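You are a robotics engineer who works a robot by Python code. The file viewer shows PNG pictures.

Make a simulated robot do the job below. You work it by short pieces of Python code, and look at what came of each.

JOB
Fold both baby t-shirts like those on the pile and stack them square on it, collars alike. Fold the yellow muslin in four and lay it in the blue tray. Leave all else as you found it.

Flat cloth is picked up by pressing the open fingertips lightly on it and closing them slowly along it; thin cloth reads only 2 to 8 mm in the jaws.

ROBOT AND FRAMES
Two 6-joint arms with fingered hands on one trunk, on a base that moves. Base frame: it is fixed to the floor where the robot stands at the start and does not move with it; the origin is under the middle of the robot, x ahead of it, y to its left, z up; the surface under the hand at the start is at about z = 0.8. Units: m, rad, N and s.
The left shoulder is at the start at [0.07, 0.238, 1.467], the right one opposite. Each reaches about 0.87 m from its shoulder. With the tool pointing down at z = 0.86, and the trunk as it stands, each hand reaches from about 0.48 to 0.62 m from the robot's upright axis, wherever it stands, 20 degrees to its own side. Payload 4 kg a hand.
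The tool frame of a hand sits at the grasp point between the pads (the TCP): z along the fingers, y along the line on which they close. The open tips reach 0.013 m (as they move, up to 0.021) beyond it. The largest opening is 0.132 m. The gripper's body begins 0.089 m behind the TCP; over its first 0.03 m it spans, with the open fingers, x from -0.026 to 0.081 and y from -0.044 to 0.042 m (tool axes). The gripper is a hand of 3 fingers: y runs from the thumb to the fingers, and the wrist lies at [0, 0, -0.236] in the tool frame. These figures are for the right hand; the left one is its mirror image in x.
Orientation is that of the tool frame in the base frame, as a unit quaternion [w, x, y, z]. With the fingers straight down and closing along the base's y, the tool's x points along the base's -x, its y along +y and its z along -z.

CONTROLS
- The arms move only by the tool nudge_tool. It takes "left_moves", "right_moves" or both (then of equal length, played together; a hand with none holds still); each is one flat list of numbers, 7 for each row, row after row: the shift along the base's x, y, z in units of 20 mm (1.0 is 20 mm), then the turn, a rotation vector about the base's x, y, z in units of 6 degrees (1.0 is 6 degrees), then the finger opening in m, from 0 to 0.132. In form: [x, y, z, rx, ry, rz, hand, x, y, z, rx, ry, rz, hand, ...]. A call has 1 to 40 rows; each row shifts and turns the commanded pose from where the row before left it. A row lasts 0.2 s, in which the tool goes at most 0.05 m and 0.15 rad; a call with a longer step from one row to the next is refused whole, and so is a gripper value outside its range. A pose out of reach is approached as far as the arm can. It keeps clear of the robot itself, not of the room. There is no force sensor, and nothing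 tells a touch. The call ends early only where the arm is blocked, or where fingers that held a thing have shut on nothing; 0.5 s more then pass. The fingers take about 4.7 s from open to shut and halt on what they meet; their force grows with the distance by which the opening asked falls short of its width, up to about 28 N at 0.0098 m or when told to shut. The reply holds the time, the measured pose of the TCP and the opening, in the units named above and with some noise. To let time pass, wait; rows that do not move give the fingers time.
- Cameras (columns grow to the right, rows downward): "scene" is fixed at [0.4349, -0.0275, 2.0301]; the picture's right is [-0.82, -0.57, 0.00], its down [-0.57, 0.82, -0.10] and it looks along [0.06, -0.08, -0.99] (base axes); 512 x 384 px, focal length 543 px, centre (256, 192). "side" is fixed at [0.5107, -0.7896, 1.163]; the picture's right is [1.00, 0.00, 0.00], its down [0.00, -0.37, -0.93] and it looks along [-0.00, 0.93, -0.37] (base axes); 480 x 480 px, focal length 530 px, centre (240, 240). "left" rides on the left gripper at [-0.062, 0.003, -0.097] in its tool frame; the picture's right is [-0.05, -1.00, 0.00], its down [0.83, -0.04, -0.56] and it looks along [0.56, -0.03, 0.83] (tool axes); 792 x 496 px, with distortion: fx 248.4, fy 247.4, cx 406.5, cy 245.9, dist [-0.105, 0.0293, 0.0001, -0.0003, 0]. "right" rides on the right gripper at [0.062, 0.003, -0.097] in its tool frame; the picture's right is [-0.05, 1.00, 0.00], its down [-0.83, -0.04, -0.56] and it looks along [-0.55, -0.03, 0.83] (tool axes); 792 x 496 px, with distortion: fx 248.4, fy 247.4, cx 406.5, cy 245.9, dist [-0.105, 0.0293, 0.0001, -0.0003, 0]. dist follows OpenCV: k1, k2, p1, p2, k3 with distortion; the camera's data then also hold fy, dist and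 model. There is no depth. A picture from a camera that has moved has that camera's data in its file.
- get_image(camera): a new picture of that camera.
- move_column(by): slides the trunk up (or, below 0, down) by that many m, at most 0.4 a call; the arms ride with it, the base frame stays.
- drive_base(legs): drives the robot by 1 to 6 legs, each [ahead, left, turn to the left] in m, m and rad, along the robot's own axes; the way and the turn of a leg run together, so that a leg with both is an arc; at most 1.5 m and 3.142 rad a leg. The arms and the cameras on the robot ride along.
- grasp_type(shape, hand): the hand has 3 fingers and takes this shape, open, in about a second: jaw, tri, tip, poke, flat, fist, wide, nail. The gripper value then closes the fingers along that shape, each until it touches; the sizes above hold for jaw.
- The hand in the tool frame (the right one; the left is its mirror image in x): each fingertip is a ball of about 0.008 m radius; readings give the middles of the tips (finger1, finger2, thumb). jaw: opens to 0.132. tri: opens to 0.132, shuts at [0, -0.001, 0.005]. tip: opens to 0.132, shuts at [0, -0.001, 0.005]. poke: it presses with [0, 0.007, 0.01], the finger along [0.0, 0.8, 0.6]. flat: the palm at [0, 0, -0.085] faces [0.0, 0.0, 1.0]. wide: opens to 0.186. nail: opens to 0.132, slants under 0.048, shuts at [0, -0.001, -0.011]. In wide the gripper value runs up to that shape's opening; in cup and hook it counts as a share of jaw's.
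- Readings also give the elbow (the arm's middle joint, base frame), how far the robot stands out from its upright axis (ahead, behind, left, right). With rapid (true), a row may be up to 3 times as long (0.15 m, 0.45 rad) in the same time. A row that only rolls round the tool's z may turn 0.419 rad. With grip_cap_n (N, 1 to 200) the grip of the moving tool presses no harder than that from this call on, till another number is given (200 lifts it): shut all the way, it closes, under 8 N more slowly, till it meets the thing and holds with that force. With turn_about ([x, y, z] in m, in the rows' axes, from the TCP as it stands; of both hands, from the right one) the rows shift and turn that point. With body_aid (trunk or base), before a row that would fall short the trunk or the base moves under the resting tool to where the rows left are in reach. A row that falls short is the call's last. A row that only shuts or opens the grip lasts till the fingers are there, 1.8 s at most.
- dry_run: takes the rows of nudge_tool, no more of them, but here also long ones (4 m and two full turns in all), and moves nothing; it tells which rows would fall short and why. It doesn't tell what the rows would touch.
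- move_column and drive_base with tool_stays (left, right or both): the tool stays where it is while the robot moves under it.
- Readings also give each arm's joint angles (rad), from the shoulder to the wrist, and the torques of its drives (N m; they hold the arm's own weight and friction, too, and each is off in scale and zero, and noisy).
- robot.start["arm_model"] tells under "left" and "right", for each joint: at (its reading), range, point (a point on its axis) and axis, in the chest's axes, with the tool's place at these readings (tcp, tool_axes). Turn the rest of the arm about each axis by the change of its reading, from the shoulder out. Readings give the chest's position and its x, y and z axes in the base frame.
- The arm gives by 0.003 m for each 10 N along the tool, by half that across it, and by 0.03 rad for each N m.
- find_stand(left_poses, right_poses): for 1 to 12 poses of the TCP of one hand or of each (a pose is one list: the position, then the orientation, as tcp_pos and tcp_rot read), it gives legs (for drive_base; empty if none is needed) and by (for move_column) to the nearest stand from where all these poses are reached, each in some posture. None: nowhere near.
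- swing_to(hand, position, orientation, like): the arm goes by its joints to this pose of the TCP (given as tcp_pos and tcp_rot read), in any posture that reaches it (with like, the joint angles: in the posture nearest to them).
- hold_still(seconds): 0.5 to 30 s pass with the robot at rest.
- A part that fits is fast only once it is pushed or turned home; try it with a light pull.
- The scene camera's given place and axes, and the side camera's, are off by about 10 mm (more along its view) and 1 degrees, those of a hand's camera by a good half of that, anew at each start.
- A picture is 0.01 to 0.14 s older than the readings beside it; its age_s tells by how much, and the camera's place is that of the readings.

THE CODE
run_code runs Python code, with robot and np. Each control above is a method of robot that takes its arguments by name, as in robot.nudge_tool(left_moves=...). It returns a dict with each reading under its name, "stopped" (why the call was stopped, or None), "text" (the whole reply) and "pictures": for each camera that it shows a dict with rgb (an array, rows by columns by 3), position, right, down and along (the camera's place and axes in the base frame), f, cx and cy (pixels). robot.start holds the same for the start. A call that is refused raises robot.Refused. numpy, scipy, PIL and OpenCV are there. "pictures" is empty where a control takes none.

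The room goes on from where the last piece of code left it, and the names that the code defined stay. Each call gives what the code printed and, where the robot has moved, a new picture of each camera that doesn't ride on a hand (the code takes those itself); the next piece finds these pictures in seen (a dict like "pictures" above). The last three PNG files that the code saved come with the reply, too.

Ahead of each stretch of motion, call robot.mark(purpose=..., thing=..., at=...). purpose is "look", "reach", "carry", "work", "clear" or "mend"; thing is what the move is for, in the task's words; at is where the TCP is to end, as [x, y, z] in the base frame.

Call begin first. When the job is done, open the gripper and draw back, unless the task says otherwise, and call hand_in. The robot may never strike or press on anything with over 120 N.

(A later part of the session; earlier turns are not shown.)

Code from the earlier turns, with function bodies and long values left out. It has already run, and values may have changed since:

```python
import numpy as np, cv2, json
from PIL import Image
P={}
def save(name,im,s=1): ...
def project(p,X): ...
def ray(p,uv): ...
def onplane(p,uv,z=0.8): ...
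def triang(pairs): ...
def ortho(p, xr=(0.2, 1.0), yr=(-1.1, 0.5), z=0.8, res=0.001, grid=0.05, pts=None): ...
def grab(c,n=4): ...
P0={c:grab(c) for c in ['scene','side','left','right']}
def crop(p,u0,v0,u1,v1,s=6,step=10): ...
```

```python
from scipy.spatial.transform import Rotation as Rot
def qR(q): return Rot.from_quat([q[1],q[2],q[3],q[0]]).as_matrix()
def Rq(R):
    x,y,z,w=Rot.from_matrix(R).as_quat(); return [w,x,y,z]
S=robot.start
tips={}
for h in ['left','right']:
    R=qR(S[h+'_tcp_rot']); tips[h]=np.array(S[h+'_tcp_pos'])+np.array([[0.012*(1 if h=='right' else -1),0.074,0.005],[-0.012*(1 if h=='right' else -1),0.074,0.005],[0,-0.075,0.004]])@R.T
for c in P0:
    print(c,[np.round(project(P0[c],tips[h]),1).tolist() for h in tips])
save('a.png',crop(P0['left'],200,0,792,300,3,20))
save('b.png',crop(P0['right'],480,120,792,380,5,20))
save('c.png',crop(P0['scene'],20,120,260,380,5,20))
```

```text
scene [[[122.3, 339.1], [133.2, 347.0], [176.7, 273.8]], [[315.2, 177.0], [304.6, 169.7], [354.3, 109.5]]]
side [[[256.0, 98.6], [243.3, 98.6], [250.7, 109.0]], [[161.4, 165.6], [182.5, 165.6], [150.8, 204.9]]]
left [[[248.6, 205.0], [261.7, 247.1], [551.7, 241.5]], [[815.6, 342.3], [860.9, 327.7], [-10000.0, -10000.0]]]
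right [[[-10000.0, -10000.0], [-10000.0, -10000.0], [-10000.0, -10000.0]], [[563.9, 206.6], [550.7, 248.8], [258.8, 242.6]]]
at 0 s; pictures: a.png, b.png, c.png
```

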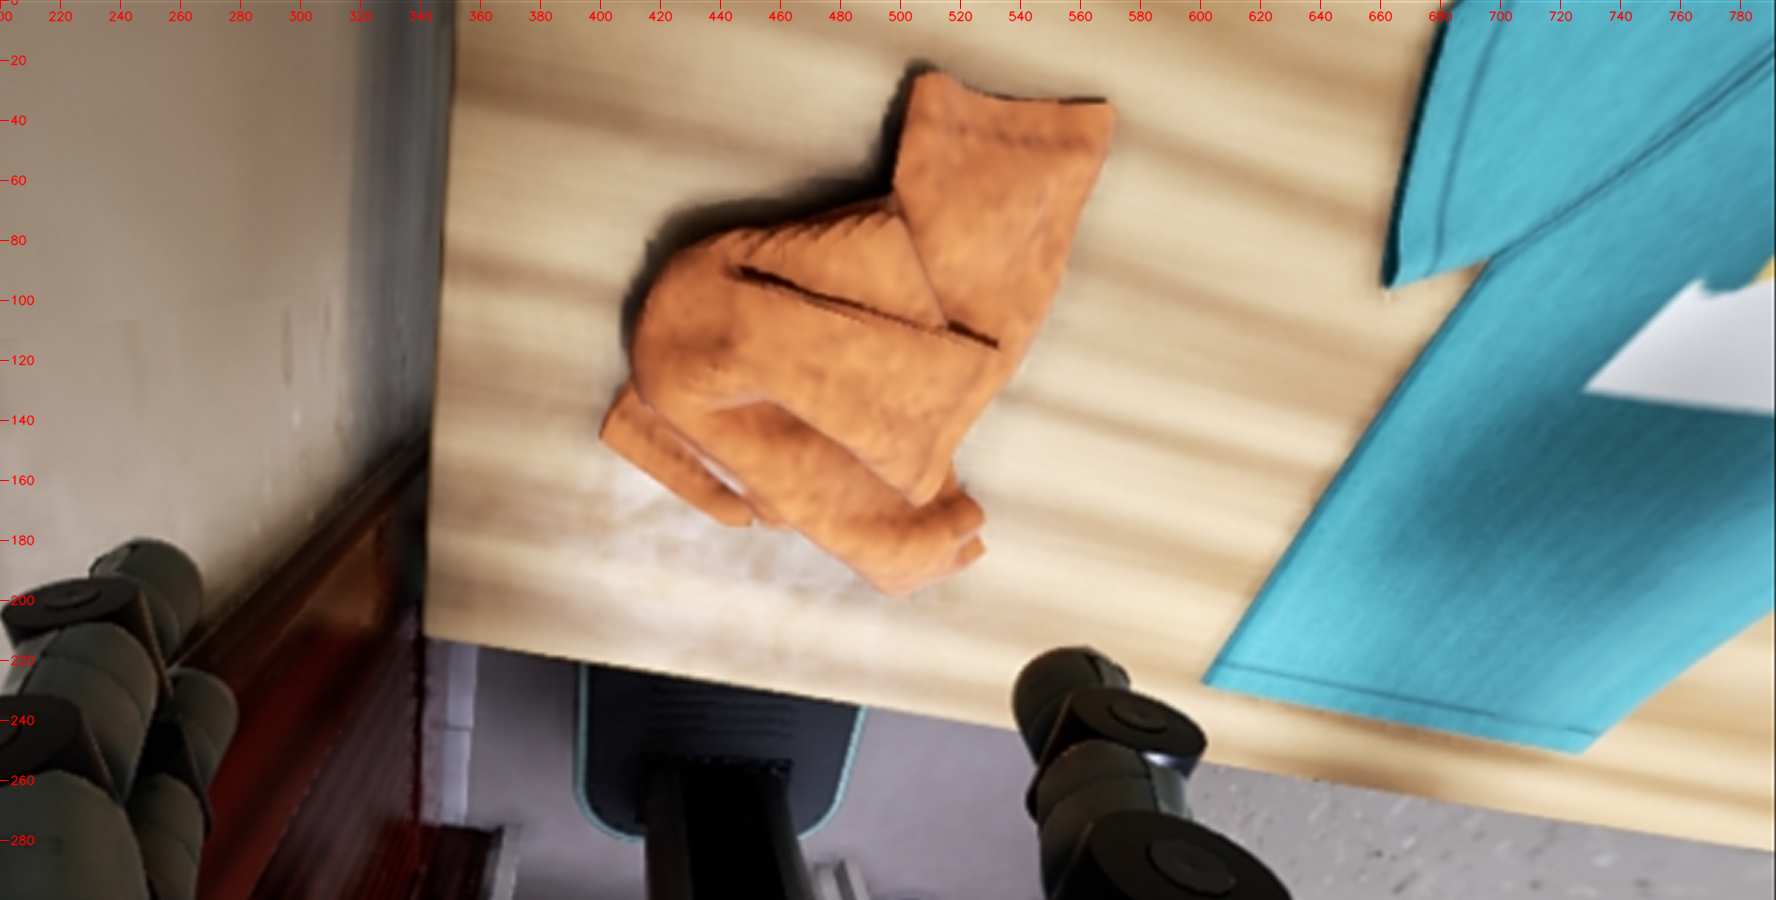

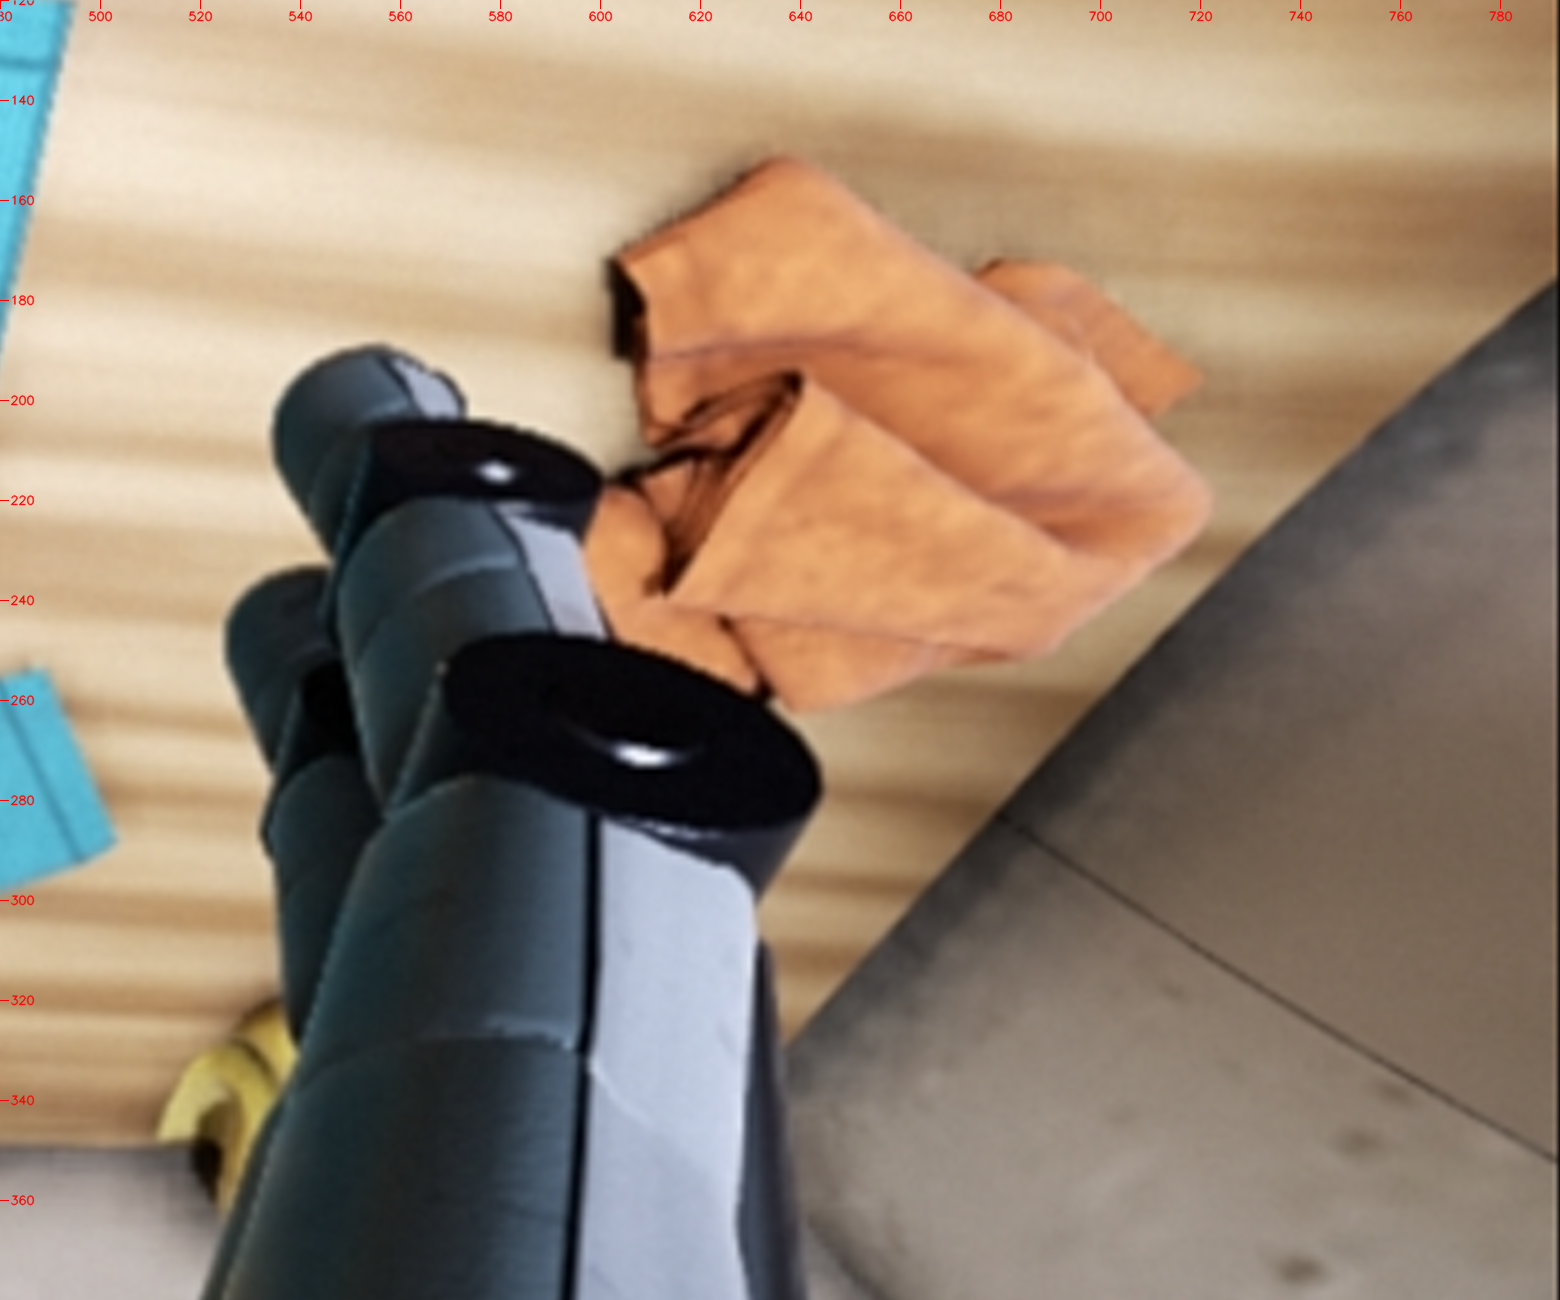

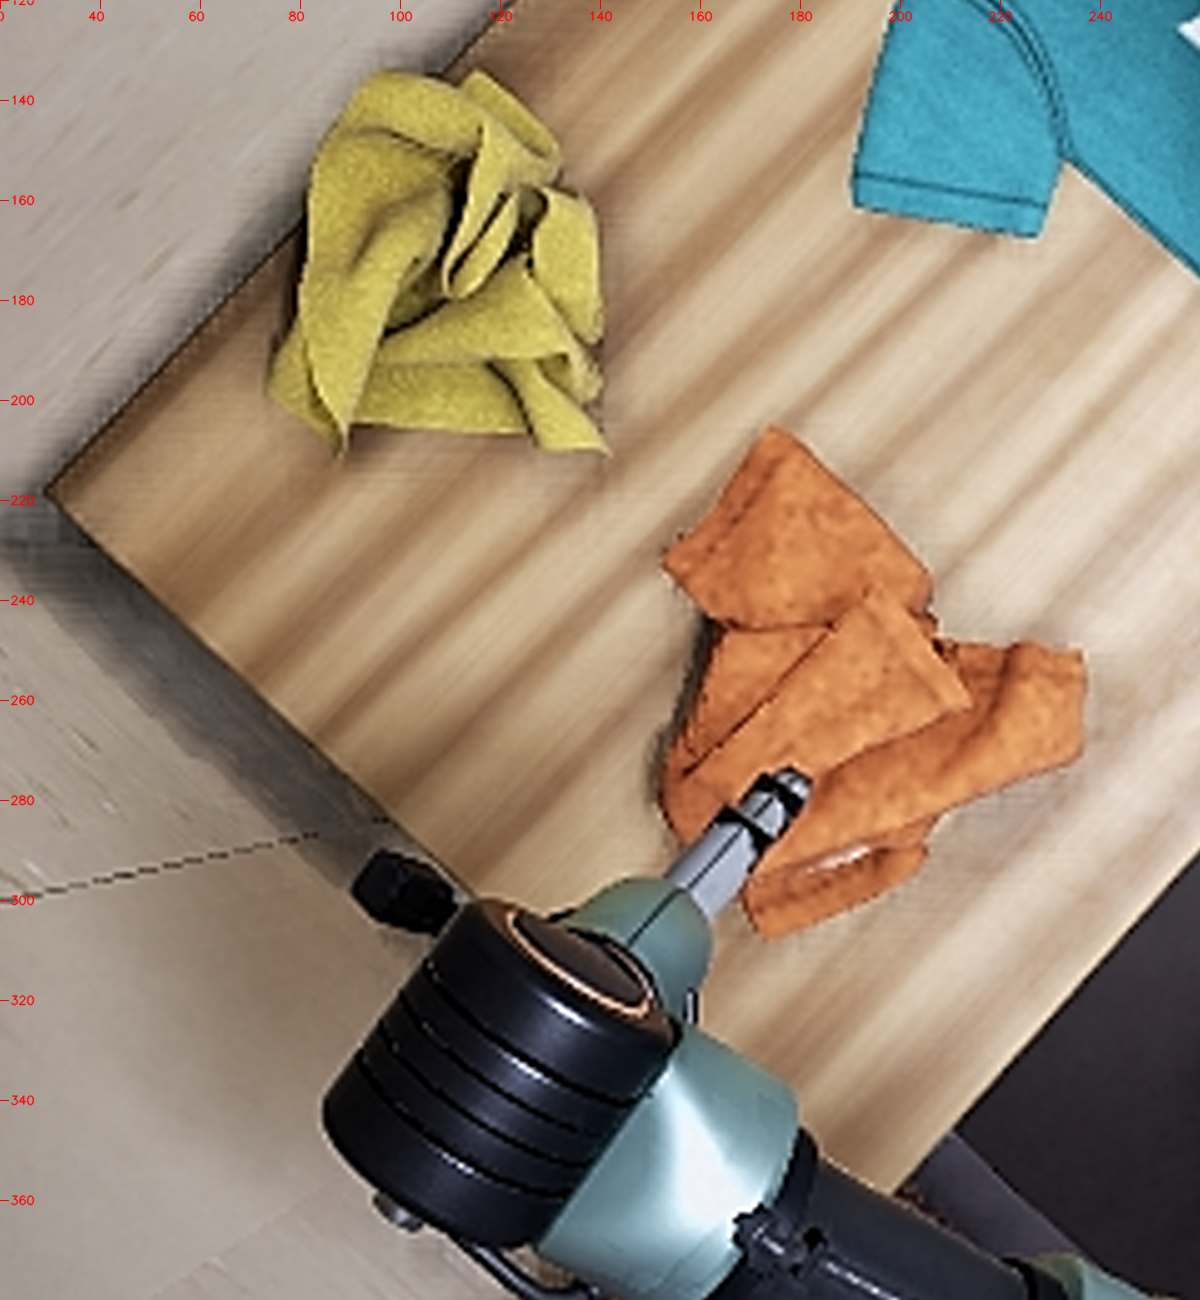

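```python
from scipy.optimize import least_squares
OBS=[] # (picture, name, uv, sigma)
def add(p,d,s=0.7):
    for k,v in d.items(): OBS.append((p,k,np.array(v,float),s))
add(P0['scene'],dict(hemL=(299.8,210.8),pBL=(267.6,136.2),pBR=(299.8,101.8),pTL=(255.8,125.2),pTR=(287.4,91.4),sLt=(190.4,161.2),sLb=(227.4,167.4),aL=(233,152),cL=(210.8,80.6),cR=(238,51.8),sRt=(316.6,26.4),sRb=(326.6,59.8),aR=(311.8,67.2),tFL=(28.8,218.6),oA=(174.4,205)),0.6)
add(P0['right'],dict(hemL=(494.7,120.3),hemR=(265.7,106.7),pBL=(416,239),pBR=(341.7,234.3),pTL=(414.7,259.3),pTR=(343.7,255.7),sLt=(503.3,288.7),sLb=(489,253.7),aL=(464.7,259.3),cL=(404,321),cR=(354.7,318.7),sRb=(268.7,241.3),aR=(293,249.7)),0.8)
add(P0['side'],dict(hemL=(163,314.3),hemR=(85.7,464),pBL=(288.7,356.3),pBR=(283.3,420.3),pTL=(320.7,359),pTR=(322.3,424.7),sLt=(356,296.7),sLb=(306.7,306),aL=(316.7,324),cL=(455.3,375.7),tNL=(194,213.7),tFL=(436.7,224),oA=(327.3,267)),0.8)
add(P0['left'],dict(hemL=(601,228),hemR=(727,251.3),pBL=(727.7,130.3),sLb=(664,96.3),aL=(695.3,87.7),tNL=(341.3,211.7),oA=(571.3,34)),0.8)
KN=[] # known 3D points
KN+=[(P0['side'],tips['right'][2],(152,204),1.5),(P0['side'],tips['right'][1],(183.3,163.5),1.5),(P0['side'],tips['left'][2],(252.3,107),1.2)]
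KN+=[(P0['scene'],tips['right'][0],(316,183),1.5),(P0['scene'],tips['right'][1],(305,175.5),1.5),(P0['scene'],tips['left'][2],(178,277.5),1.5)]
KN+=[(P0['left'],tips['left'][2],(557.3,233.3),4),(P0['left'],tips['left'][0],(249,197),4),(P0['left'],tips['left'][1],(263,238),4)]
KN+=[(P0['right'],tips['right'][2],(245.7,245),4),(P0['right'],tips['right'][0],(554,206.4),4),(P0['right'],tips['right'][1],(542,249),4)]
CAMS=['scene','side','left','right']
CORR={c:np.zeros(6) for c in CAMS}
def corr(p,c6=None):
    if c6 is None: c6=CORR[p['cam']]
    R=np.stack([p['right'],p['down'],p['along']],1)
    U,_,Vt=np.linalg.svd(R); R=U@Vt
    q=dict(p); q['position']=p['position']+R@c6[:3]
    R2=R@Rot.from_rotvec(c6[3:]).as_matrix()
    q['right'],q['down'],q['along']=R2[:,0],R2[:,1],R2[:,2]
    return q
def BA():
    names=sorted(set(o[1] for o in OBS))
    X0=[]
    for n in names:
        o=[o for o in OBS if o[1]==n][0]; X0.append(onplane(o[0],o[2]))
    x0=np.concatenate([np.zeros(24),np.ravel(X0),[0.8,0.805]])
    def f(x):
        C={c:x[6*i:6*i+6] for i,c in enumerate(CAMS)}; X=dict(zip(names,x[24:-2].reshape(-1,3))); r=[]
        for p,n,uv,s in OBS: r+=list((project(corr(p,C[p['cam']]),X[n])-uv)/s)
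        for p,Xk,uv,s in KN: r+=list((project(corr(p,C[p['cam']]),Xk)-uv)/s)
        for c in CAMS:
            k=1 if c in('scene','side') else 0.5
            r+=list(C[c][:3]/(k*np.array([0.007,0.007,0.012])))+list(C[c][3:]/(k*0.012))
        for n in names:
            if n[0]=='t': r.append((X[n][2]-x[-2])/0.001)
            elif n in ('hemL','hemR','pBL','pBR','pTL','pTR','sLt','sLb','aL','cL','cR','sRt','sRb','aR'): r.append((X[n][2]-x[-1])/0.0015)
        r.append((x[-1]-x[-2]-0.005)/0.003)
        return np.array(r)
    s=least_squares(f,x0,loss='soft_l1',x_scale=0.01)
    for i,c in enumerate(CAMS): CORR[c]=s.x[6*i:6*i+6]; print(c,np.round(CORR[c],4))
    X=dict(zip(names,s.x[24:-2].reshape(-1,3)))
    cov=np.linalg.inv(s.jac.T@s.jac)
    print('table,shirt z',s.x[-2:],np.sqrt(np.diag(cov))[-2:],'rms',np.sqrt(np.mean(s.fun**2)),np.abs(s.fun).max())
    return X
X=BA()
for k,v in X.items(): print(k,np.round(v,4))
save('o_scene.png',ortho(corr(P0['scene']),z=0.803))
save('o_right.png',ortho(corr(P0['right']),z=0.803))
```

```text
scene [-0.0029 -0.0029 -0.0057  0.0067  0.0022 -0.0067]
side [-0.0024 -0.0019  0.0058 -0.0041  0.0026 -0.0083]
left [-0.0015  0.0037  0.0022 -0.0001 -0.0024 -0.001 ]
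right [0.0054 0.     0.0012 0.0053 0.0004 0.0024]
table,shirt z [0.80121251 0.80575827] [0.00252527 0.00177259] rms 0.4558232646145225 2.033648831999413
aL [ 0.6081 -0.1821  0.8045]
aR [ 0.575  -0.4521  0.8055]
cL [ 0.7491 -0.2893  0.8047]
cR [ 0.7379 -0.3819  0.806 ]
hemL [ 0.4055 -0.1607  0.8046]
hemR [ 0.3743 -0.4264  0.8064]
oA [ 0.6474 -0.0061  0.8054]
pBL [ 0.5649 -0.2584  0.8058]
pBR [ 0.5511 -0.368   0.8062]
pTL [ 0.6023 -0.2629  0.8059]
pTR [ 0.589  -0.3725  0.8057]
sLb [ 0.598  -0.1456  0.8088]
sLt [ 0.6748 -0.1085  0.8061]
sRb [ 0.5572 -0.4866  0.8056]
sRt [ 0.6226 -0.5402  0.8058]
tFL [0.8981 0.2109 0.8015]
tNL [0.4092 0.2652 0.801 ]
at 0 s; pictures: o_scene.png, o_right.png
```

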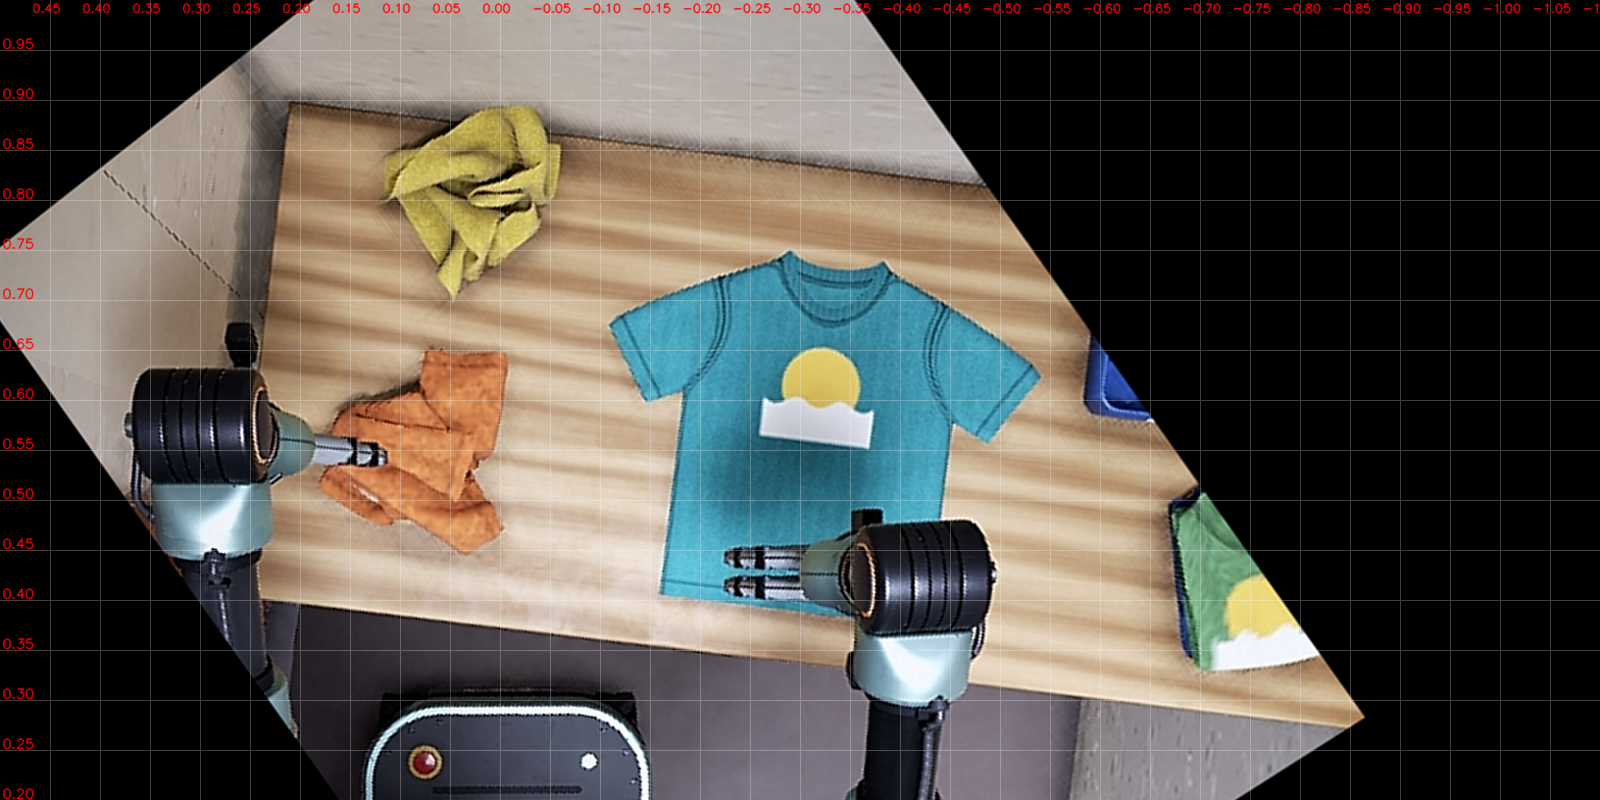

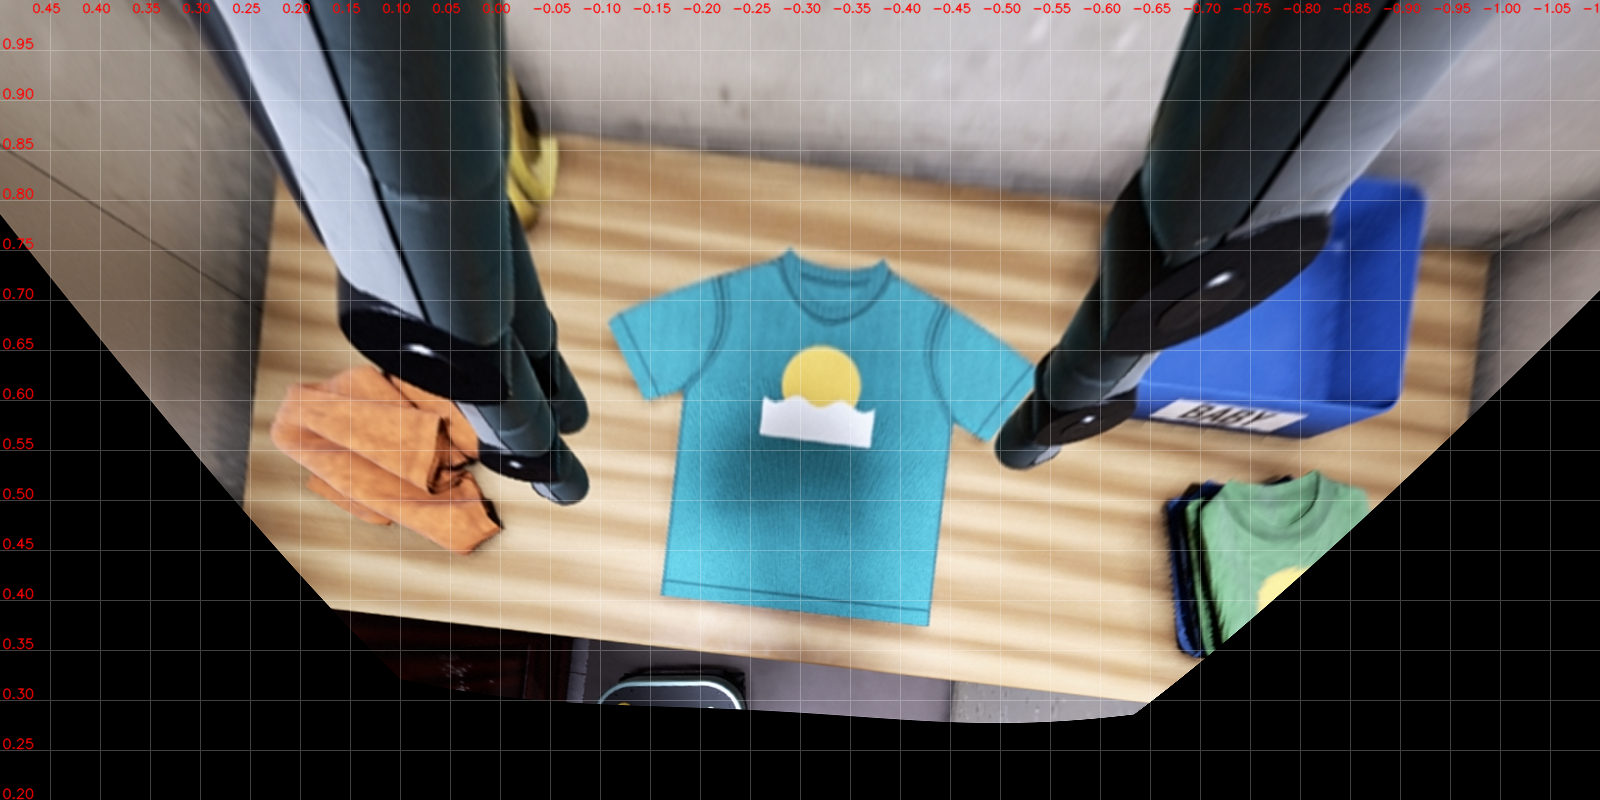

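```python
TH=-0.117
RT=Rot.from_euler('z',TH).as_matrix()   # table frame -> base frame
def T2B(p): return np.asarray(p,float)@RT.T
def B2T(p): return np.asarray(p,float)@RT
for k,v in X.items(): print(k,np.round(B2T(v),4))
AM=robot.start['arm_model']
JI=[0,1,3,4,5,6]
def rod(a,t):
    K=np.array([[0,-a[2],a[1]],[a[2],0,-a[0]],[-a[1],a[0],0]]); return np.eye(3)+np.sin(t)*K+(1-np.cos(t))*K@K
MM={}
for h in AM:
    m=AM[h]; ax=np.array(m['axis']); ax[JI]/=np.linalg.norm(ax[JI],axis=1)[:,None]
    A=np.array(m['tool_axes']).T; U,_,Vt=np.linalg.svd(A)
    MM[h]=dict(at=np.array(m['at']),rng=np.array(m['range']),pt=np.array(m['point']),ax=ax,tcp=np.array(m['tcp']),R=U@Vt)
def fk(h,q):
    m=MM[h];R=np.eye(3);t=np.zeros(3);P=[];A=[]
    for i in range(7):
        p=R@m['pt'][i]+t; a=R@m['ax'][i]; P.append(p);A.append(a)
        if i==2: continue
        Ri=rod(a,q[i]-m['at'][i]); R=Ri@R; t=Ri@(t-p)+p
    return R@m['tcp']+t,R@m['R'],np.array(P),np.array(A)
def ik(h,p,R,q0,it=40):
    q=np.array(q0,float);m=MM[h]
    for k in range(it):
        pp,RR,P,A=fk(h,q)
        e=np.concatenate([p-pp,0.3*Rot.from_matrix(R@RR.T).as_rotvec()])
        if np.linalg.norm(e)<2e-4: break
        J=np.array([np.concatenate([np.cross(A[i],pp-P[i]),0.3*A[i]]) for i in JI]).T
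        dq=J.T@np.linalg.solve(J@J.T+1e-4*np.eye(6),e)
        dq*=min(1,0.4/np.abs(dq).max())
        q[JI]+=dq; q=np.clip(q,m['rng'][:,0],m['rng'][:,1])
    mar=np.minimum(q-m['rng'][:,0],m['rng'][:,1]-q)[JI].min()
    return q,np.linalg.norm(e),mar
R0=qR([0,0,1,0])
def Rtool(yaw=0,pitch=0,roll=0):
    # degrees; yaw about own axis first; pitch>0: fingers point away from the robot; roll>0: fingers point to the left
    return Rot.from_euler('x',roll,degrees=True).as_matrix()@Rot.from_euler('y',-pitch,degrees=True).as_matrix()@Rot.from_euler('z',yaw,degrees=True).as_matrix()@R0
print(Rtool(0,30,0)[:,2],Rtool(0,0,30)[:,2])
for zc in [1.49,1.4,1.3,1.2]:
  for pitch in [0,15,30,45,60]:
    s=''
    for z in [0.815,1.0,1.2]:
        ok=[]
        for x in np.arange(0.25,0.95,0.02):
            q,e,mar=ik('left',np.array([x,0.13,z-zc]),Rtool(0,pitch),MM['left']['at'])
            if e<1e-3: ok.append(x)
        s+=' z%.2f:%s'%(z,('%.2f-%.2f'%(min(ok),max(ok)) if ok else '---------'))
    print(zc,pitch,s)
```

```text
aL [ 0.6252 -0.1099  0.8045]
aR [ 0.6239 -0.3819  0.8055]
cL [ 0.7778 -0.1998  0.8047]
cR [ 0.7774 -0.2932  0.806 ]
hemL [ 0.4214 -0.1123  0.8046]
hemR [ 0.4215 -0.3798  0.8064]
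oA [0.6437 0.0696 0.8054]
pBL [ 0.5912 -0.1907  0.8058]
pBR [ 0.5903 -0.3012  0.8062]
pTL [ 0.6288 -0.1908  0.8059]
pTR [ 0.6284 -0.3012  0.8057]
sLb [ 0.6109 -0.0748  0.8088]
sLt [ 0.6829 -0.029   0.8061]
sRb [ 0.6102 -0.4183  0.8056]
sRt [ 0.6814 -0.4638  0.8058]
tFL [0.8673 0.3143 0.8015]
tNL [0.3754 0.3112 0.801 ]
[ 0.5        0.        -0.8660254] [ 0.         0.5       -0.8660254]
1.49 0  z0.81:0.25-0.51 z1.00:0.41-0.63 z1.20:0.65-0.69
1.49 15  z0.81:0.25-0.57 z1.00:0.47-0.69 z1.20:0.57-0.75
1.49 30  z0.81:0.25-0.59 z1.00:0.51-0.73 z1.20:0.61-0.79
1.49 45  z0.81:0.25-0.59 z1.00:0.53-0.77 z1.20:0.65-0.85
1.49 60  z0.81:0.25-0.55 z1.00:0.49-0.77 z1.20:0.67-0.87
1.4 0  z0.81:0.33-0.59 z1.00:0.51-0.67 z1.20:0.67-0.69
1.4 15  z0.81:0.37-0.63 z1.00:0.53-0.73 z1.20:0.67-0.75
1.4 30  z0.81:0.39-0.67 z1.00:0.57-0.77 z1.20:0.63-0.81
1.4 45  z0.81:0.33-0.69 z1.00:0.61-0.81 z1.20:0.67-0.85
1.4 60  z0.81:0.25-0.65 z1.00:0.61-0.83 z1.20:0.71-0.89
1.3 0  z0.81:0.43-0.63 z1.00:0.63-0.69 z1.20:---------
1.3 15  z0.81:0.47-0.69 z1.00:0.55-0.75 z1.20:0.71-0.73
1.3 30  z0.81:0.51-0.73 z1.00:0.61-0.79 z1.20:0.67-0.79
1.3 45  z0.81:0.53-0.77 z1.00:0.65-0.85 z1.20:0.67-0.85
1.3 60  z0.81:0.49-0.77 z1.00:0.67-0.87 z1.20:0.71-0.89
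1.2 0  z0.81:0.55-0.67 z1.00:0.67-0.69 z1.20:---------
1.2 15  z0.81:0.53-0.73 z1.00:0.67-0.75 z1.20:0.71-0.71
1.2 30  z0.81:0.59-0.77 z1.00:0.63-0.81 z1.20:0.71-0.77
1.2 45  z0.81:0.61-0.81 z1.00:0.67-0.85 z1.20:0.65-0.83
1.2 60  z0.81:0.61-0.83 z1.00:0.71-0.89 z1.20:0.69-0.89
at 0 s; pictures: none, as the robot has not moved
```

```python
from scipy.interpolate import PchipInterpolator
ST=dict(robot.start)
CMD={}
def sync(hs=('left','right')):
    for h in hs:
        g=CMD[h][2] if h in CMD else 0.132
        CMD[h]=[B2T(ST[h+'_tcp_pos']),RT.T@qR(ST[h+'_tcp_rot']),g]
sync()
def upd(r):
    global ST
    ST=r
    if r.get('stopped'): print('STOPPED:',r['stopped'])
    return r
def base():
    x,y,a=ST['robot x, y, heading']; c=B2T(ST['chest position']); A=RT.T@np.array(ST['chest axes']).T
    return c,A
def stand(u,v,yaw,zc):
    A=Rot.from_euler('z',yaw,degrees=True).as_matrix()
    return np.array([u,v,zc])+A@np.array([0.0034,0,0]),A
def show():
    c,A=base(); print('t',ST['time_s'],'chest',np.round(c,3),'yaw %.1f'%np.degrees(np.arctan2(A[1,0],A[0,0])),'travel',ST['trunk travel left (down, up)'],'out',ST['stands out'])
    for h in ['left','right']:
        p=B2T(ST[h+'_tcp_pos']); R=RT.T@qR(ST[h+'_tcp_rot'])
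        print(h,np.round(p,4),'err',np.round((p-CMD[h][0])*1000,1),'rot err %.3f'%Rot.from_matrix(R@CMD[h][1].T).magnitude(),'w',ST[h+'_gripper_width'],'tips',ST[h+'_fingertips'],'\n   q',ST[h+'_joint angles'],'tau',ST[h+'_joint torques'])
def spheres(h,q,c,A,g=0.05):
    p,R,P,Ax=fk(h,q); p=c+A@p; R=A@R; P=c+P@A.T; Ax=Ax@A.T
    S=[]
    for t in np.linspace(0,1,5): S.append((*(P[1]+(P[3]-P[1])*t),0.06))
    for t in np.linspace(0,1,4): S.append((*(P[3]+(P[4]-P[3])*t),0.055))
    for t in np.linspace(0.25,1,4): S.append((*(P[4]+(P[5]-P[4])*t),0.042))
    for s in(-1,1): S.append((*(P[5]+s*0.018*Ax[5]),0.052))
    sx=1 if h=='right' else -1
    for z,r in[(-0.19,0.042),(-0.15,0.04),(-0.115,0.038),(-0.09,0.036)]: S.append((*(p+R@[0,0,z]),r))
    S.append((*(p+R@[sx*0.066,0,-0.105]),0.024)); S.append((*(p+R@[-sx*0.034,0,-0.11]),0.018))
    for z,y in[(-0.06,0.025+g*0.2),(-0.035,0.022+g*0.35),(-0.012,0.012+g*0.48),(0.005,0.008+g*0.5)]:
        r=0.012 if z<0 else 0.009
        S+= [(*(p+R@[0.012,y,z]),r),(*(p+R@[-0.012,y,z]),r),(*(p+R@[0,-y,z]),r)]
    return np.array(S)
WALL=dict(back=0.875,left=0.325,right=-0.905)
def clear(Sl,Sr):
    d=np.linalg.norm(Sl[:,None,:3]-Sr[None,:,:3],axis=2)-Sl[:,None,3]-Sr[None,:,3]
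    S=np.vstack([Sl,Sr])
    w=min((WALL['back']-S[:,0]-S[:,3]).min(),(WALL['left']-S[:,1]-S[:,3]).min(),(S[:,1]-S[:,3]-WALL['right']).min())
    B=np.vstack([Sl[:-12],Sr[:-12]])
    return d.min(),w,(B[:,2]-B[:,3]-0.8).min()
def evalpath(paths,st=None,q0=None,verbose=False):
    c,A=st if st is not None else base()
    q={h:np.array(ST[h+'_joint angles']) for h in('left','right')} if q0 is None else dict(q0)
    n=max(len(v) for v in paths.values()); out=[]
    for i in range(n):
        row=[];S={}
        for h in('left','right'):
            if h in paths:
                p,R,g=paths[h][min(i,len(paths[h])-1)]
                qo=q[h]; q[h],e,mar=ik(h,A.T@(p-c),A.T@R,q[h],it=80 if i==0 else 30); dq=np.abs(q[h]-qo).max() if i else 0
            else: e,mar,dq,g=0,1,0,CMD[h][2]
            S[h]=spheres(h,q[h],c,A,g); row+=[e,mar,dq]
        row+=list(clear(S['left'],S['right'])); out.append(row)
        if verbose: print(i,np.round(row,3),np.round(q['left'],2),np.round(q['right'],2))
    o=np.array(out)
    return dict(err=round(max(o[:,0].max(),o[:,3].max()),4),marL=round(o[:,1].min(),2),marR=round(o[:,4].min(),2),dq=round(max(o[:,2].max(),o[:,5].max()),2),arms=round(o[:,6].min(),3),wall=round(o[:,7].min(),3),table=round(o[:,8].min(),3)),q
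def mkpath(wps,v=0.15,w=0.6,start=None,ease=True,n=None):
    # wps: {hand:[(pos,R,g),...]} equal lengths; smooth path through them, sampled in rows of 0.2 s
    hs=list(wps); W={}
    for h in hs:
        s=CMD[h] if start is None else start[h]; L=[tuple(s)]
        for p,R,g in wps[h]:
            L.append((L[-1][0] if p is None else np.array(p,float),L[-1][1] if R is None else R,L[-1][2] if g is None else g))
        W[h]=L
    K=len(W[hs[0]]); T=[0]
    for k in range(1,K):
        T.append(T[-1]+max(1e-3,max(max(np.linalg.norm(W[h][k][0]-W[h][k-1][0])/v,Rot.from_matrix(W[h][k][1]@W[h][k-1][1].T).magnitude()/w,abs(W[h][k][2]-W[h][k-1][2])/0.03) for h in hs)))
    T=np.array(T); N=n or max(1,int(np.ceil(T[-1]/0.2))+(1 if ease else 0))
    while True:
        sp=np.ones(N)
        if ease and N>=3: sp[0]=0.5; sp[-1]=0.5
        ts=np.cumsum(sp)/sp.sum()*T[-1]; out={}; ok=True
        for h in hs:
            Pp=PchipInterpolator(T,np.array([x[0] for x in W[h]]))(ts); G=np.interp(ts,T,[x[2] for x in W[h]]); Rs=[]
            for t in ts:
                k=min(K-2,max(0,np.searchsorted(T,t)-1)); a=(t-T[k])/(T[k+1]-T[k])
                Rs.append(Rot.from_rotvec(a*Rot.from_matrix(W[h][k+1][1]@W[h][k][1].T).as_rotvec()).as_matrix()@W[h][k][1])
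            out[h]=list(zip(Pp,Rs,G)); L=[W[h][0]]+out[h]
            for a,b in zip(L[:-1],L[1:]):
                if np.linalg.norm(a[0]-b[0])>0.049 or Rot.from_matrix(b[1]@a[1].T).magnitude()>0.147: ok=False
        if ok: return out
        N+=1
def cat(*ps):
    return {h:sum([list(p[h]) for p in ps],[]) for h in ps[0]}
def last(p): return {h:p[h][-1] for h in p}
def rows(h,path,s=None):
    s=s or CMD[h]; out=[]
    for p,R,g in path:
        out+=list(T2B(p-s[0])/0.02)+list(T2B(Rot.from_matrix(R@s[1].T).as_rotvec())/np.radians(6))+[float(np.clip(g,0,0.132))]; s=(p,R,g)
    return [float(x) for x in out]
def dry(paths):
    r=robot.dry_run(**{h+'_moves':rows(h,paths[h][:40]) for h in paths}); return r['text']
def run(paths,force=False,**kw):
    ev,_=evalpath(paths); print('rows',len(next(iter(paths.values()))),ev)
    if not force and (ev['err']>0.003 or ev['arms']<0.004 or ev['wall']<0.008 or ev['table']<0.004): raise RuntimeError('path check failed')
    n=len(next(iter(paths.values())))
    for i in range(0,n,40):
        r=upd(robot.nudge_tool(**{h+'_moves':rows(h,paths[h][i:i+40]) for h in paths},**kw))
        for h in paths: CMD[h]=list(paths[h][min(i+40,n)-1])
        if r.get('stopped'):
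            print(r['text']); sync(list(paths)); raise RuntimeError('stopped')
    return r
def drive(u,v,yaw,**kw):
    c,A=base(); c=c-A@np.array([0.0034,0,0]); a=np.arctan2(A[1,0],A[0,0]); d=A.T@(np.array([u,v,c[2]])-c); t=np.radians(yaw)-a
    if abs(t)>1e-4:
        V=np.array([[np.sin(t),-(1-np.cos(t))],[1-np.cos(t),np.sin(t)]])/t; d=np.linalg.solve(V,d[:2])
    r=upd(robot.drive_base(legs=[[float(d[0]),float(d[1]),float(t)]],**kw)); sync(); return r
def column(by,**kw):
    r=upd(robot.move_column(by=float(by),**kw)); sync(); return r
def mark(purpose,thing,at): robot.mark(purpose=purpose,thing=thing,at=[float(x) for x in T2B(at)])
for h,ys in(('left',(-90,90)),('right',(-90,90))):
    for y in ys:
        q,e,m=ik(h,np.array([0.55,0.12*(1 if h=='left' else -1),-0.45]),Rtool(y),MM[h]['at'],100); R=Rtool(y)
        print(h,y,np.round(q,2),round(e,4),'fingers side',np.round(R[:,1],1),'camera side',np.round(R[:,0]*(1 if h=='right' else -1),1))
show()
```

```text
left -90 [ 0.49 -0.28  0.    1.3  -0.25 -1.8   0.07] 0.0 fingers side [1. 0. 0.] camera side [ 0. -1. -0.]
left 90 [ 0.49 -0.28  0.    1.3  -0.25 -1.8   3.  ] 0.064 fingers side [-1.  0.  0.] camera side [ 0.  1. -0.]
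right -90 [ 0.49 -0.27  0.    1.31 -0.25 -1.8   0.07] 0.0 fingers side [1. 0. 0.] camera side [-0.  1.  0.]
right 90 [ 0.49 -0.27  0.    1.31 -0.25 -1.8  -3.  ] 0.0199 fingers side [-1.  0.  0.] camera side [-0. -1.  0.]
t 0.0 chest [ 0.003 -0.     1.466] yaw 6.7 travel [-0.912, 0.028] out [0.61, 0.24, 0.3, 0.36]
left [0.5005 0.2294 1.0468] err [0. 0. 0.] rot err 0.000 w 0.1319 tips [[-0.0112, 0.0733, 0.0044], [0.0117, 0.0744, 0.0056], [0.0004, -0.0754, 0.0041]] 
   q [0.398, -0.195, 0.0, 1.574, -0.195, -1.97, 1.571] tau [11.78, -3.4, -0.06, 4.21, -0.12, -0.04, 0.08]
right [ 0.4591 -0.2194  1.0243] err [0. 0. 0.] rot err 0.000 w 0.1319 tips [[0.011, 0.0741, 0.0046], [-0.0119, 0.0739, 0.0046], [0.0, -0.0754, 0.0042]] 
   q [0.094, 0.14, 0.0, 1.923, 0.154, -2.011, -1.518] tau [8.4, 1.84, -0.7, 6.04, 0.02, -0.03, 0.1]
at 0 s; pictures: none, as the robot has not moved
```

```python
VC=-0.246
def both(u,dv,z,pitch=0,roll=0,g=None,yaw=-90,vc=None):
    vc=VC if vc is None else vc
    return {'left':(np.array([u,vc+dv,z]),Rtool(yaw,pitch,-roll),g),'right':(np.array([u,vc-dv,z]),Rtool(yaw,pitch,roll),g)}
def seq(*ws): return {h:[w[h] for w in ws] for h in ws[0]}
qn={h:np.array([0.49,-0.28,0,1.3,-0.25,-1.8,0.07]) for h in('left','right')}
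for ub in [0.09,0.11]:
    for zc in [1.25,1.28,1.31,1.34]:
        ev,q=evalpath(seq(both(0.722,0.118,0.815,g=0.04)),stand(ub,VC,0,zc),qn); print(ub,zc,ev,np.round(q['left'],2))
print()
for u,z,p in [(0.722,1.05,0),(0.74,1.1,10),(0.76,1.17,15),(0.77,1.2,20),(0.74,1.17,20),(0.70,1.13,10),(0.65,1.08,5),(0.6,1.02,0),(0.55,0.97,0),(0.5,0.92,0),(0.45,0.86,0),(0.42,0.82,0),(0.42,0.83,-20)]:
    ev,q=evalpath(seq(both(u,0.118,z,p,g=0.0)),stand(0.11,VC,0,1.49),qn); print(u,z,p,ev,np.round(q['left'],2))
```

```text
0.09 1.25 {'err': np.float64(0.0), 'marL': np.float64(0.19), 'marR': np.float64(0.19), 'dq': np.float64(0.0), 'arms': np.float64(0.056), 'wall': np.float64(0.098), 'table': np.float64(0.069)} [ 0.82 -0.22  0.    0.81 -0.15 -1.64  0.15]
0.09 1.28 {'err': np.float64(0.0001), 'marL': np.float64(0.19), 'marR': np.float64(0.2), 'dq': np.float64(0.0), 'arms': np.float64(0.056), 'wall': np.float64(0.098), 'table': np.float64(0.069)} [ 0.83 -0.21  0.    0.69 -0.14 -1.54  0.16]
0.09 1.31 {'err': np.float64(0.0001), 'marL': np.float64(0.2), 'marR': np.float64(0.2), 'dq': np.float64(0.0), 'arms': np.float64(0.056), 'wall': np.float64(0.098), 'table': np.float64(0.069)} [ 0.88 -0.2   0.    0.51 -0.13 -1.4   0.17]
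0.09 1.34 {'err': np.float64(0.0045), 'marL': np.float64(0.07), 'marR': np.float64(0.07), 'dq': np.float64(0.0), 'arms': np.float64(0.059), 'wall': np.float64(0.102), 'table': np.float64(0.071)} [ 1.04 -0.19  0.    0.1  -0.1  -1.15  0.21]
0.11 1.25 {'err': np.float64(0.0), 'marL': np.float64(0.17), 'marR': np.float64(0.17), 'dq': np.float64(0.0), 'arms': np.float64(0.056), 'wall': np.float64(0.099), 'table': np.float64(0.069)} [ 0.72 -0.23  0.    0.98 -0.18 -1.71  0.13]
0.11 1.28 {'err': np.float64(0.0), 'marL': np.float64(0.18), 'marR': np.float64(0.18), 'dq': np.float64(0.0), 'arms': np.float64(0.056), 'wall': np.float64(0.098), 'table': np.float64(0.069)} [ 0.72 -0.22  0.    0.88 -0.17 -1.62  0.14]
0.11 1.31 {'err': np.float64(0.0), 'marL': np.float64(0.19), 'marR': np.float64(0.19), 'dq': np.float64(0.0), 'arms': np.float64(0.056), 'wall': np.float64(0.098), 'table': np.float64(0.069)} [ 0.74 -0.21  0.    0.76 -0.16 -1.51  0.15]
0.11 1.34 {'err': np.float64(0.0), 'marL': np.float64(0.2), 'marR': np.float64(0.2), 'dq': np.float64(0.0), 'arms': np.float64(0.056), 'wall': np.float64(0.098), 'table': np.float64(0.069)} [ 0.78 -0.2   0.    0.59 -0.15 -1.38  0.17]

0.722 1.05 0 {'err': np.float64(0.0), 'marL': np.float64(0.17), 'marR': np.float64(0.17), 'dq': np.float64(0.0), 'arms': np.float64(0.056), 'wall': np.float64(0.099), 'table': np.float64(0.304)} [ 0.72 -0.23  0.    0.96 -0.17 -1.7   0.13]
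0.74 1.1 10 {'err': np.float64(0.0002), 'marL': np.float64(0.14), 'marR': np.float64(0.14), 'dq': np.float64(0.0), 'arms': np.float64(0.056), 'wall': np.float64(0.108), 'table': np.float64(0.353)} [ 0.65 -0.27  0.    1.22 -0.24 -1.71  0.09]
0.76 1.17 15 {'err': np.float64(0.0), 'marL': np.float64(0.12), 'marR': np.float64(0.12), 'dq': np.float64(0.0), 'arms': np.float64(0.056), 'wall': np.float64(0.091), 'table': np.float64(0.42)} [ 0.72 -0.28  0.    1.31 -0.26 -1.78  0.07]
0.77 1.2 20 {'err': np.float64(0.0), 'marL': np.float64(0.1), 'marR': np.float64(0.11), 'dq': np.float64(0.0), 'arms': np.float64(0.056), 'wall': np.float64(0.084), 'table': np.float64(0.422)} [ 0.73 -0.3   0.    1.39 -0.28 -1.77  0.06]
0.74 1.17 20 {'err': np.float64(0.0), 'marL': np.float64(0.07), 'marR': np.float64(0.07), 'dq': np.float64(0.0), 'arms': np.float64(0.056), 'wall': np.float64(0.114), 'table': np.float64(0.395)} [ 0.59 -0.33  0.    1.51 -0.33 -1.76  0.02]
0.7 1.13 10 {'err': np.float64(0.0), 'marL': np.float64(0.08), 'marR': np.float64(0.08), 'dq': np.float64(0.0), 'arms': np.float64(0.056), 'wall': np.float64(0.147), 'table': np.float64(0.383)} [ 0.55 -0.32  0.    1.48 -0.31 -1.86  0.03]
0.65 1.08 5 {'err': np.float64(0.0001), 'marL': np.float64(0.06), 'marR': np.float64(0.06), 'dq': np.float64(0.0), 'arms': np.float64(0.056), 'wall': np.float64(0.193), 'table': np.float64(0.334)} [ 0.4  -0.34  0.    1.55 -0.34 -1.86  0.01]
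0.6 1.02 0 {'err': np.float64(0.0002), 'marL': np.float64(0.06), 'marR': np.float64(0.06), 'dq': np.float64(0.0), 'arms': np.float64(0.056), 'wall': np.float64(0.223), 'table': np.float64(0.274)} [ 0.26 -0.34  0.    1.55 -0.34 -1.82  0.01]
0.55 0.97 0 {'err': np.float64(0.0), 'marL': np.float64(0.03), 'marR': np.float64(0.04), 'dq': np.float64(0.0), 'arms': np.float64(0.056), 'wall': np.float64(0.273), 'table': np.float64(0.224)} [ 0.08 -0.37  0.    1.62 -0.37 -1.7  -0.02]
0.5 0.92 0 {'err': np.float64(0.0), 'marL': np.float64(0.03), 'marR': np.float64(0.03), 'dq': np.float64(0.0), 'arms': np.float64(0.056), 'wall': np.float64(0.273), 'table': np.float64(0.174)} [-0.09 -0.37  0.    1.64 -0.37 -1.55 -0.02]
0.45 0.86 0 {'err': np.float64(0.0), 'marL': np.float64(0.05), 'marR': np.float64(0.06), 'dq': np.float64(0.0), 'arms': np.float64(0.056), 'wall': np.float64(0.273), 'table': np.float64(0.114)} [-0.21 -0.35  0.    1.57 -0.35 -1.36  0.  ]
0.42 0.82 0 {'err': np.float64(0.0001), 'marL': np.float64(0.08), 'marR': np.float64(0.08), 'dq': np.float64(0.0), 'arms': np.float64(0.056), 'wall': np.float64(0.273), 'table': np.float64(0.074)} [-0.26 -0.32  0.    1.48 -0.33 -1.23  0.03]
0.42 0.83 -20 {'err': np.float64(0.0), 'marL': np.float64(0.14), 'marR': np.float64(0.14), 'dq': np.float64(0.0), 'arms': np.float64(0.056), 'wall': np.float64(0.273), 'table': np.float64(0.079)} [ 0.01 -0.26  0.    1.21 -0.25 -1.59  0.09]
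at 0 s; pictures: none, as the robot has not moved
```

```python
mark('reach','teal baby t-shirt',[0.63,-0.08,1.047])
r=drive(0.11,VC,0); print(r['text']); show()
P1={c:grab(c) for c in CAMS}
def orthoT(p,ur=(0.3,0.92),vr=(-0.95,0.35),z=0.803,res=0.001,grid=0.05,pts=None):
    q=dict(corr(p))
    for k in['position','right','down','along']: q[k]=B2T(q[k])
    return ortho(q,ur,vr,z,res,grid,pts)
save('a.png',P1['right']['rgb'],2)
save('b.png',orthoT(P1['right'],(0.35,0.9),(-0.95,-0.4),z=0.83,res=0.0005))
save('c.png',P1['left']['rgb'],2)
```

```text
time_s: 2.5
left_tcp_pos: [0.6213, -0.1546, 1.0468]
left_tcp_rot: [-0.001, 0.058, 0.998, 0.001]
left_gripper_width: 0.1319
left_shape: jaw
left_fingertips: [[-0.0112, 0.0733, 0.0044], [0.0117, 0.0744, 0.0056], [0.0004, -0.0754, 0.0041]]
left_joint angles: [0.398, -0.197, 0.0, 1.574, -0.197, -1.97, 1.569]
left_joint torques: [11.42, -3.63, -0.11, 4.24, -0.16, -0.1, 0.02]
left_elbow: [0.319, -0.112, 1.189]
right_tcp_pos: [0.4775, -0.5814, 1.0238]
right_tcp_rot: [-0.001, 0.058, 0.998, 0.001]
right_gripper_width: 0.1319
right_shape: jaw
right_fingertips: [[0.011, 0.0741, 0.0046], [-0.0119, 0.0739, 0.0046], [0.0, -0.0754, 0.0042]]
right_joint angles: [0.096, 0.14, 0.0, 1.922, 0.155, -2.012, -1.518]
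right_joint torques: [7.67, 1.99, -0.39, 6.11, 0.14, -0.09, 0.1]
right_elbow: [0.177, -0.556, 1.154]
trunk travel left (down, up): [-0.912, 0.028]
robot x, y, heading: [0.0784, -0.2594, -0.119]
stands out: [0.61, 0.27, 0.3, 0.36]
chest position: [0.0849, -0.263, 1.4664]
chest axes: [[0.9932, -0.1162, -0.0028], [0.1162, 0.9932, 0.0014], [0.0026, -0.0017, 1.0]]
t 2.5 chest [ 0.115 -0.251  1.466] yaw 0.0 travel [-0.912, 0.028] out [0.61, 0.27, 0.3, 0.36]
left [ 0.6351 -0.081   1.0468] err [0. 0. 0.] rot err 0.000 w 0.1319 tips [[-0.0112, 0.0733, 0.0044], [0.0117, 0.0744, 0.0056], [0.0004, -0.0754, 0.0041]] 
   q [0.398, -0.197, 0.0, 1.574, -0.197, -1.97, 1.569] tau [11.42, -3.63, -0.11, 4.24, -0.16, -0.1, 0.02]
right [ 0.5421 -0.5217  1.0238] err [0. 0. 0.] rot err 0.000 w 0.1319 tips [[0.011, 0.0741, 0.0046], [-0.0119, 0.0739, 0.0046], [0.0, -0.0754, 0.0042]] 
   q [0.096, 0.14, 0.0, 1.922, 0.155, -2.012, -1.518] tau [7.67, 1.99, -0.39, 6.11, 0.14, -0.09, 0.1]
at 3 s; pictures: scene, side, a.png, b.png, c.png
```

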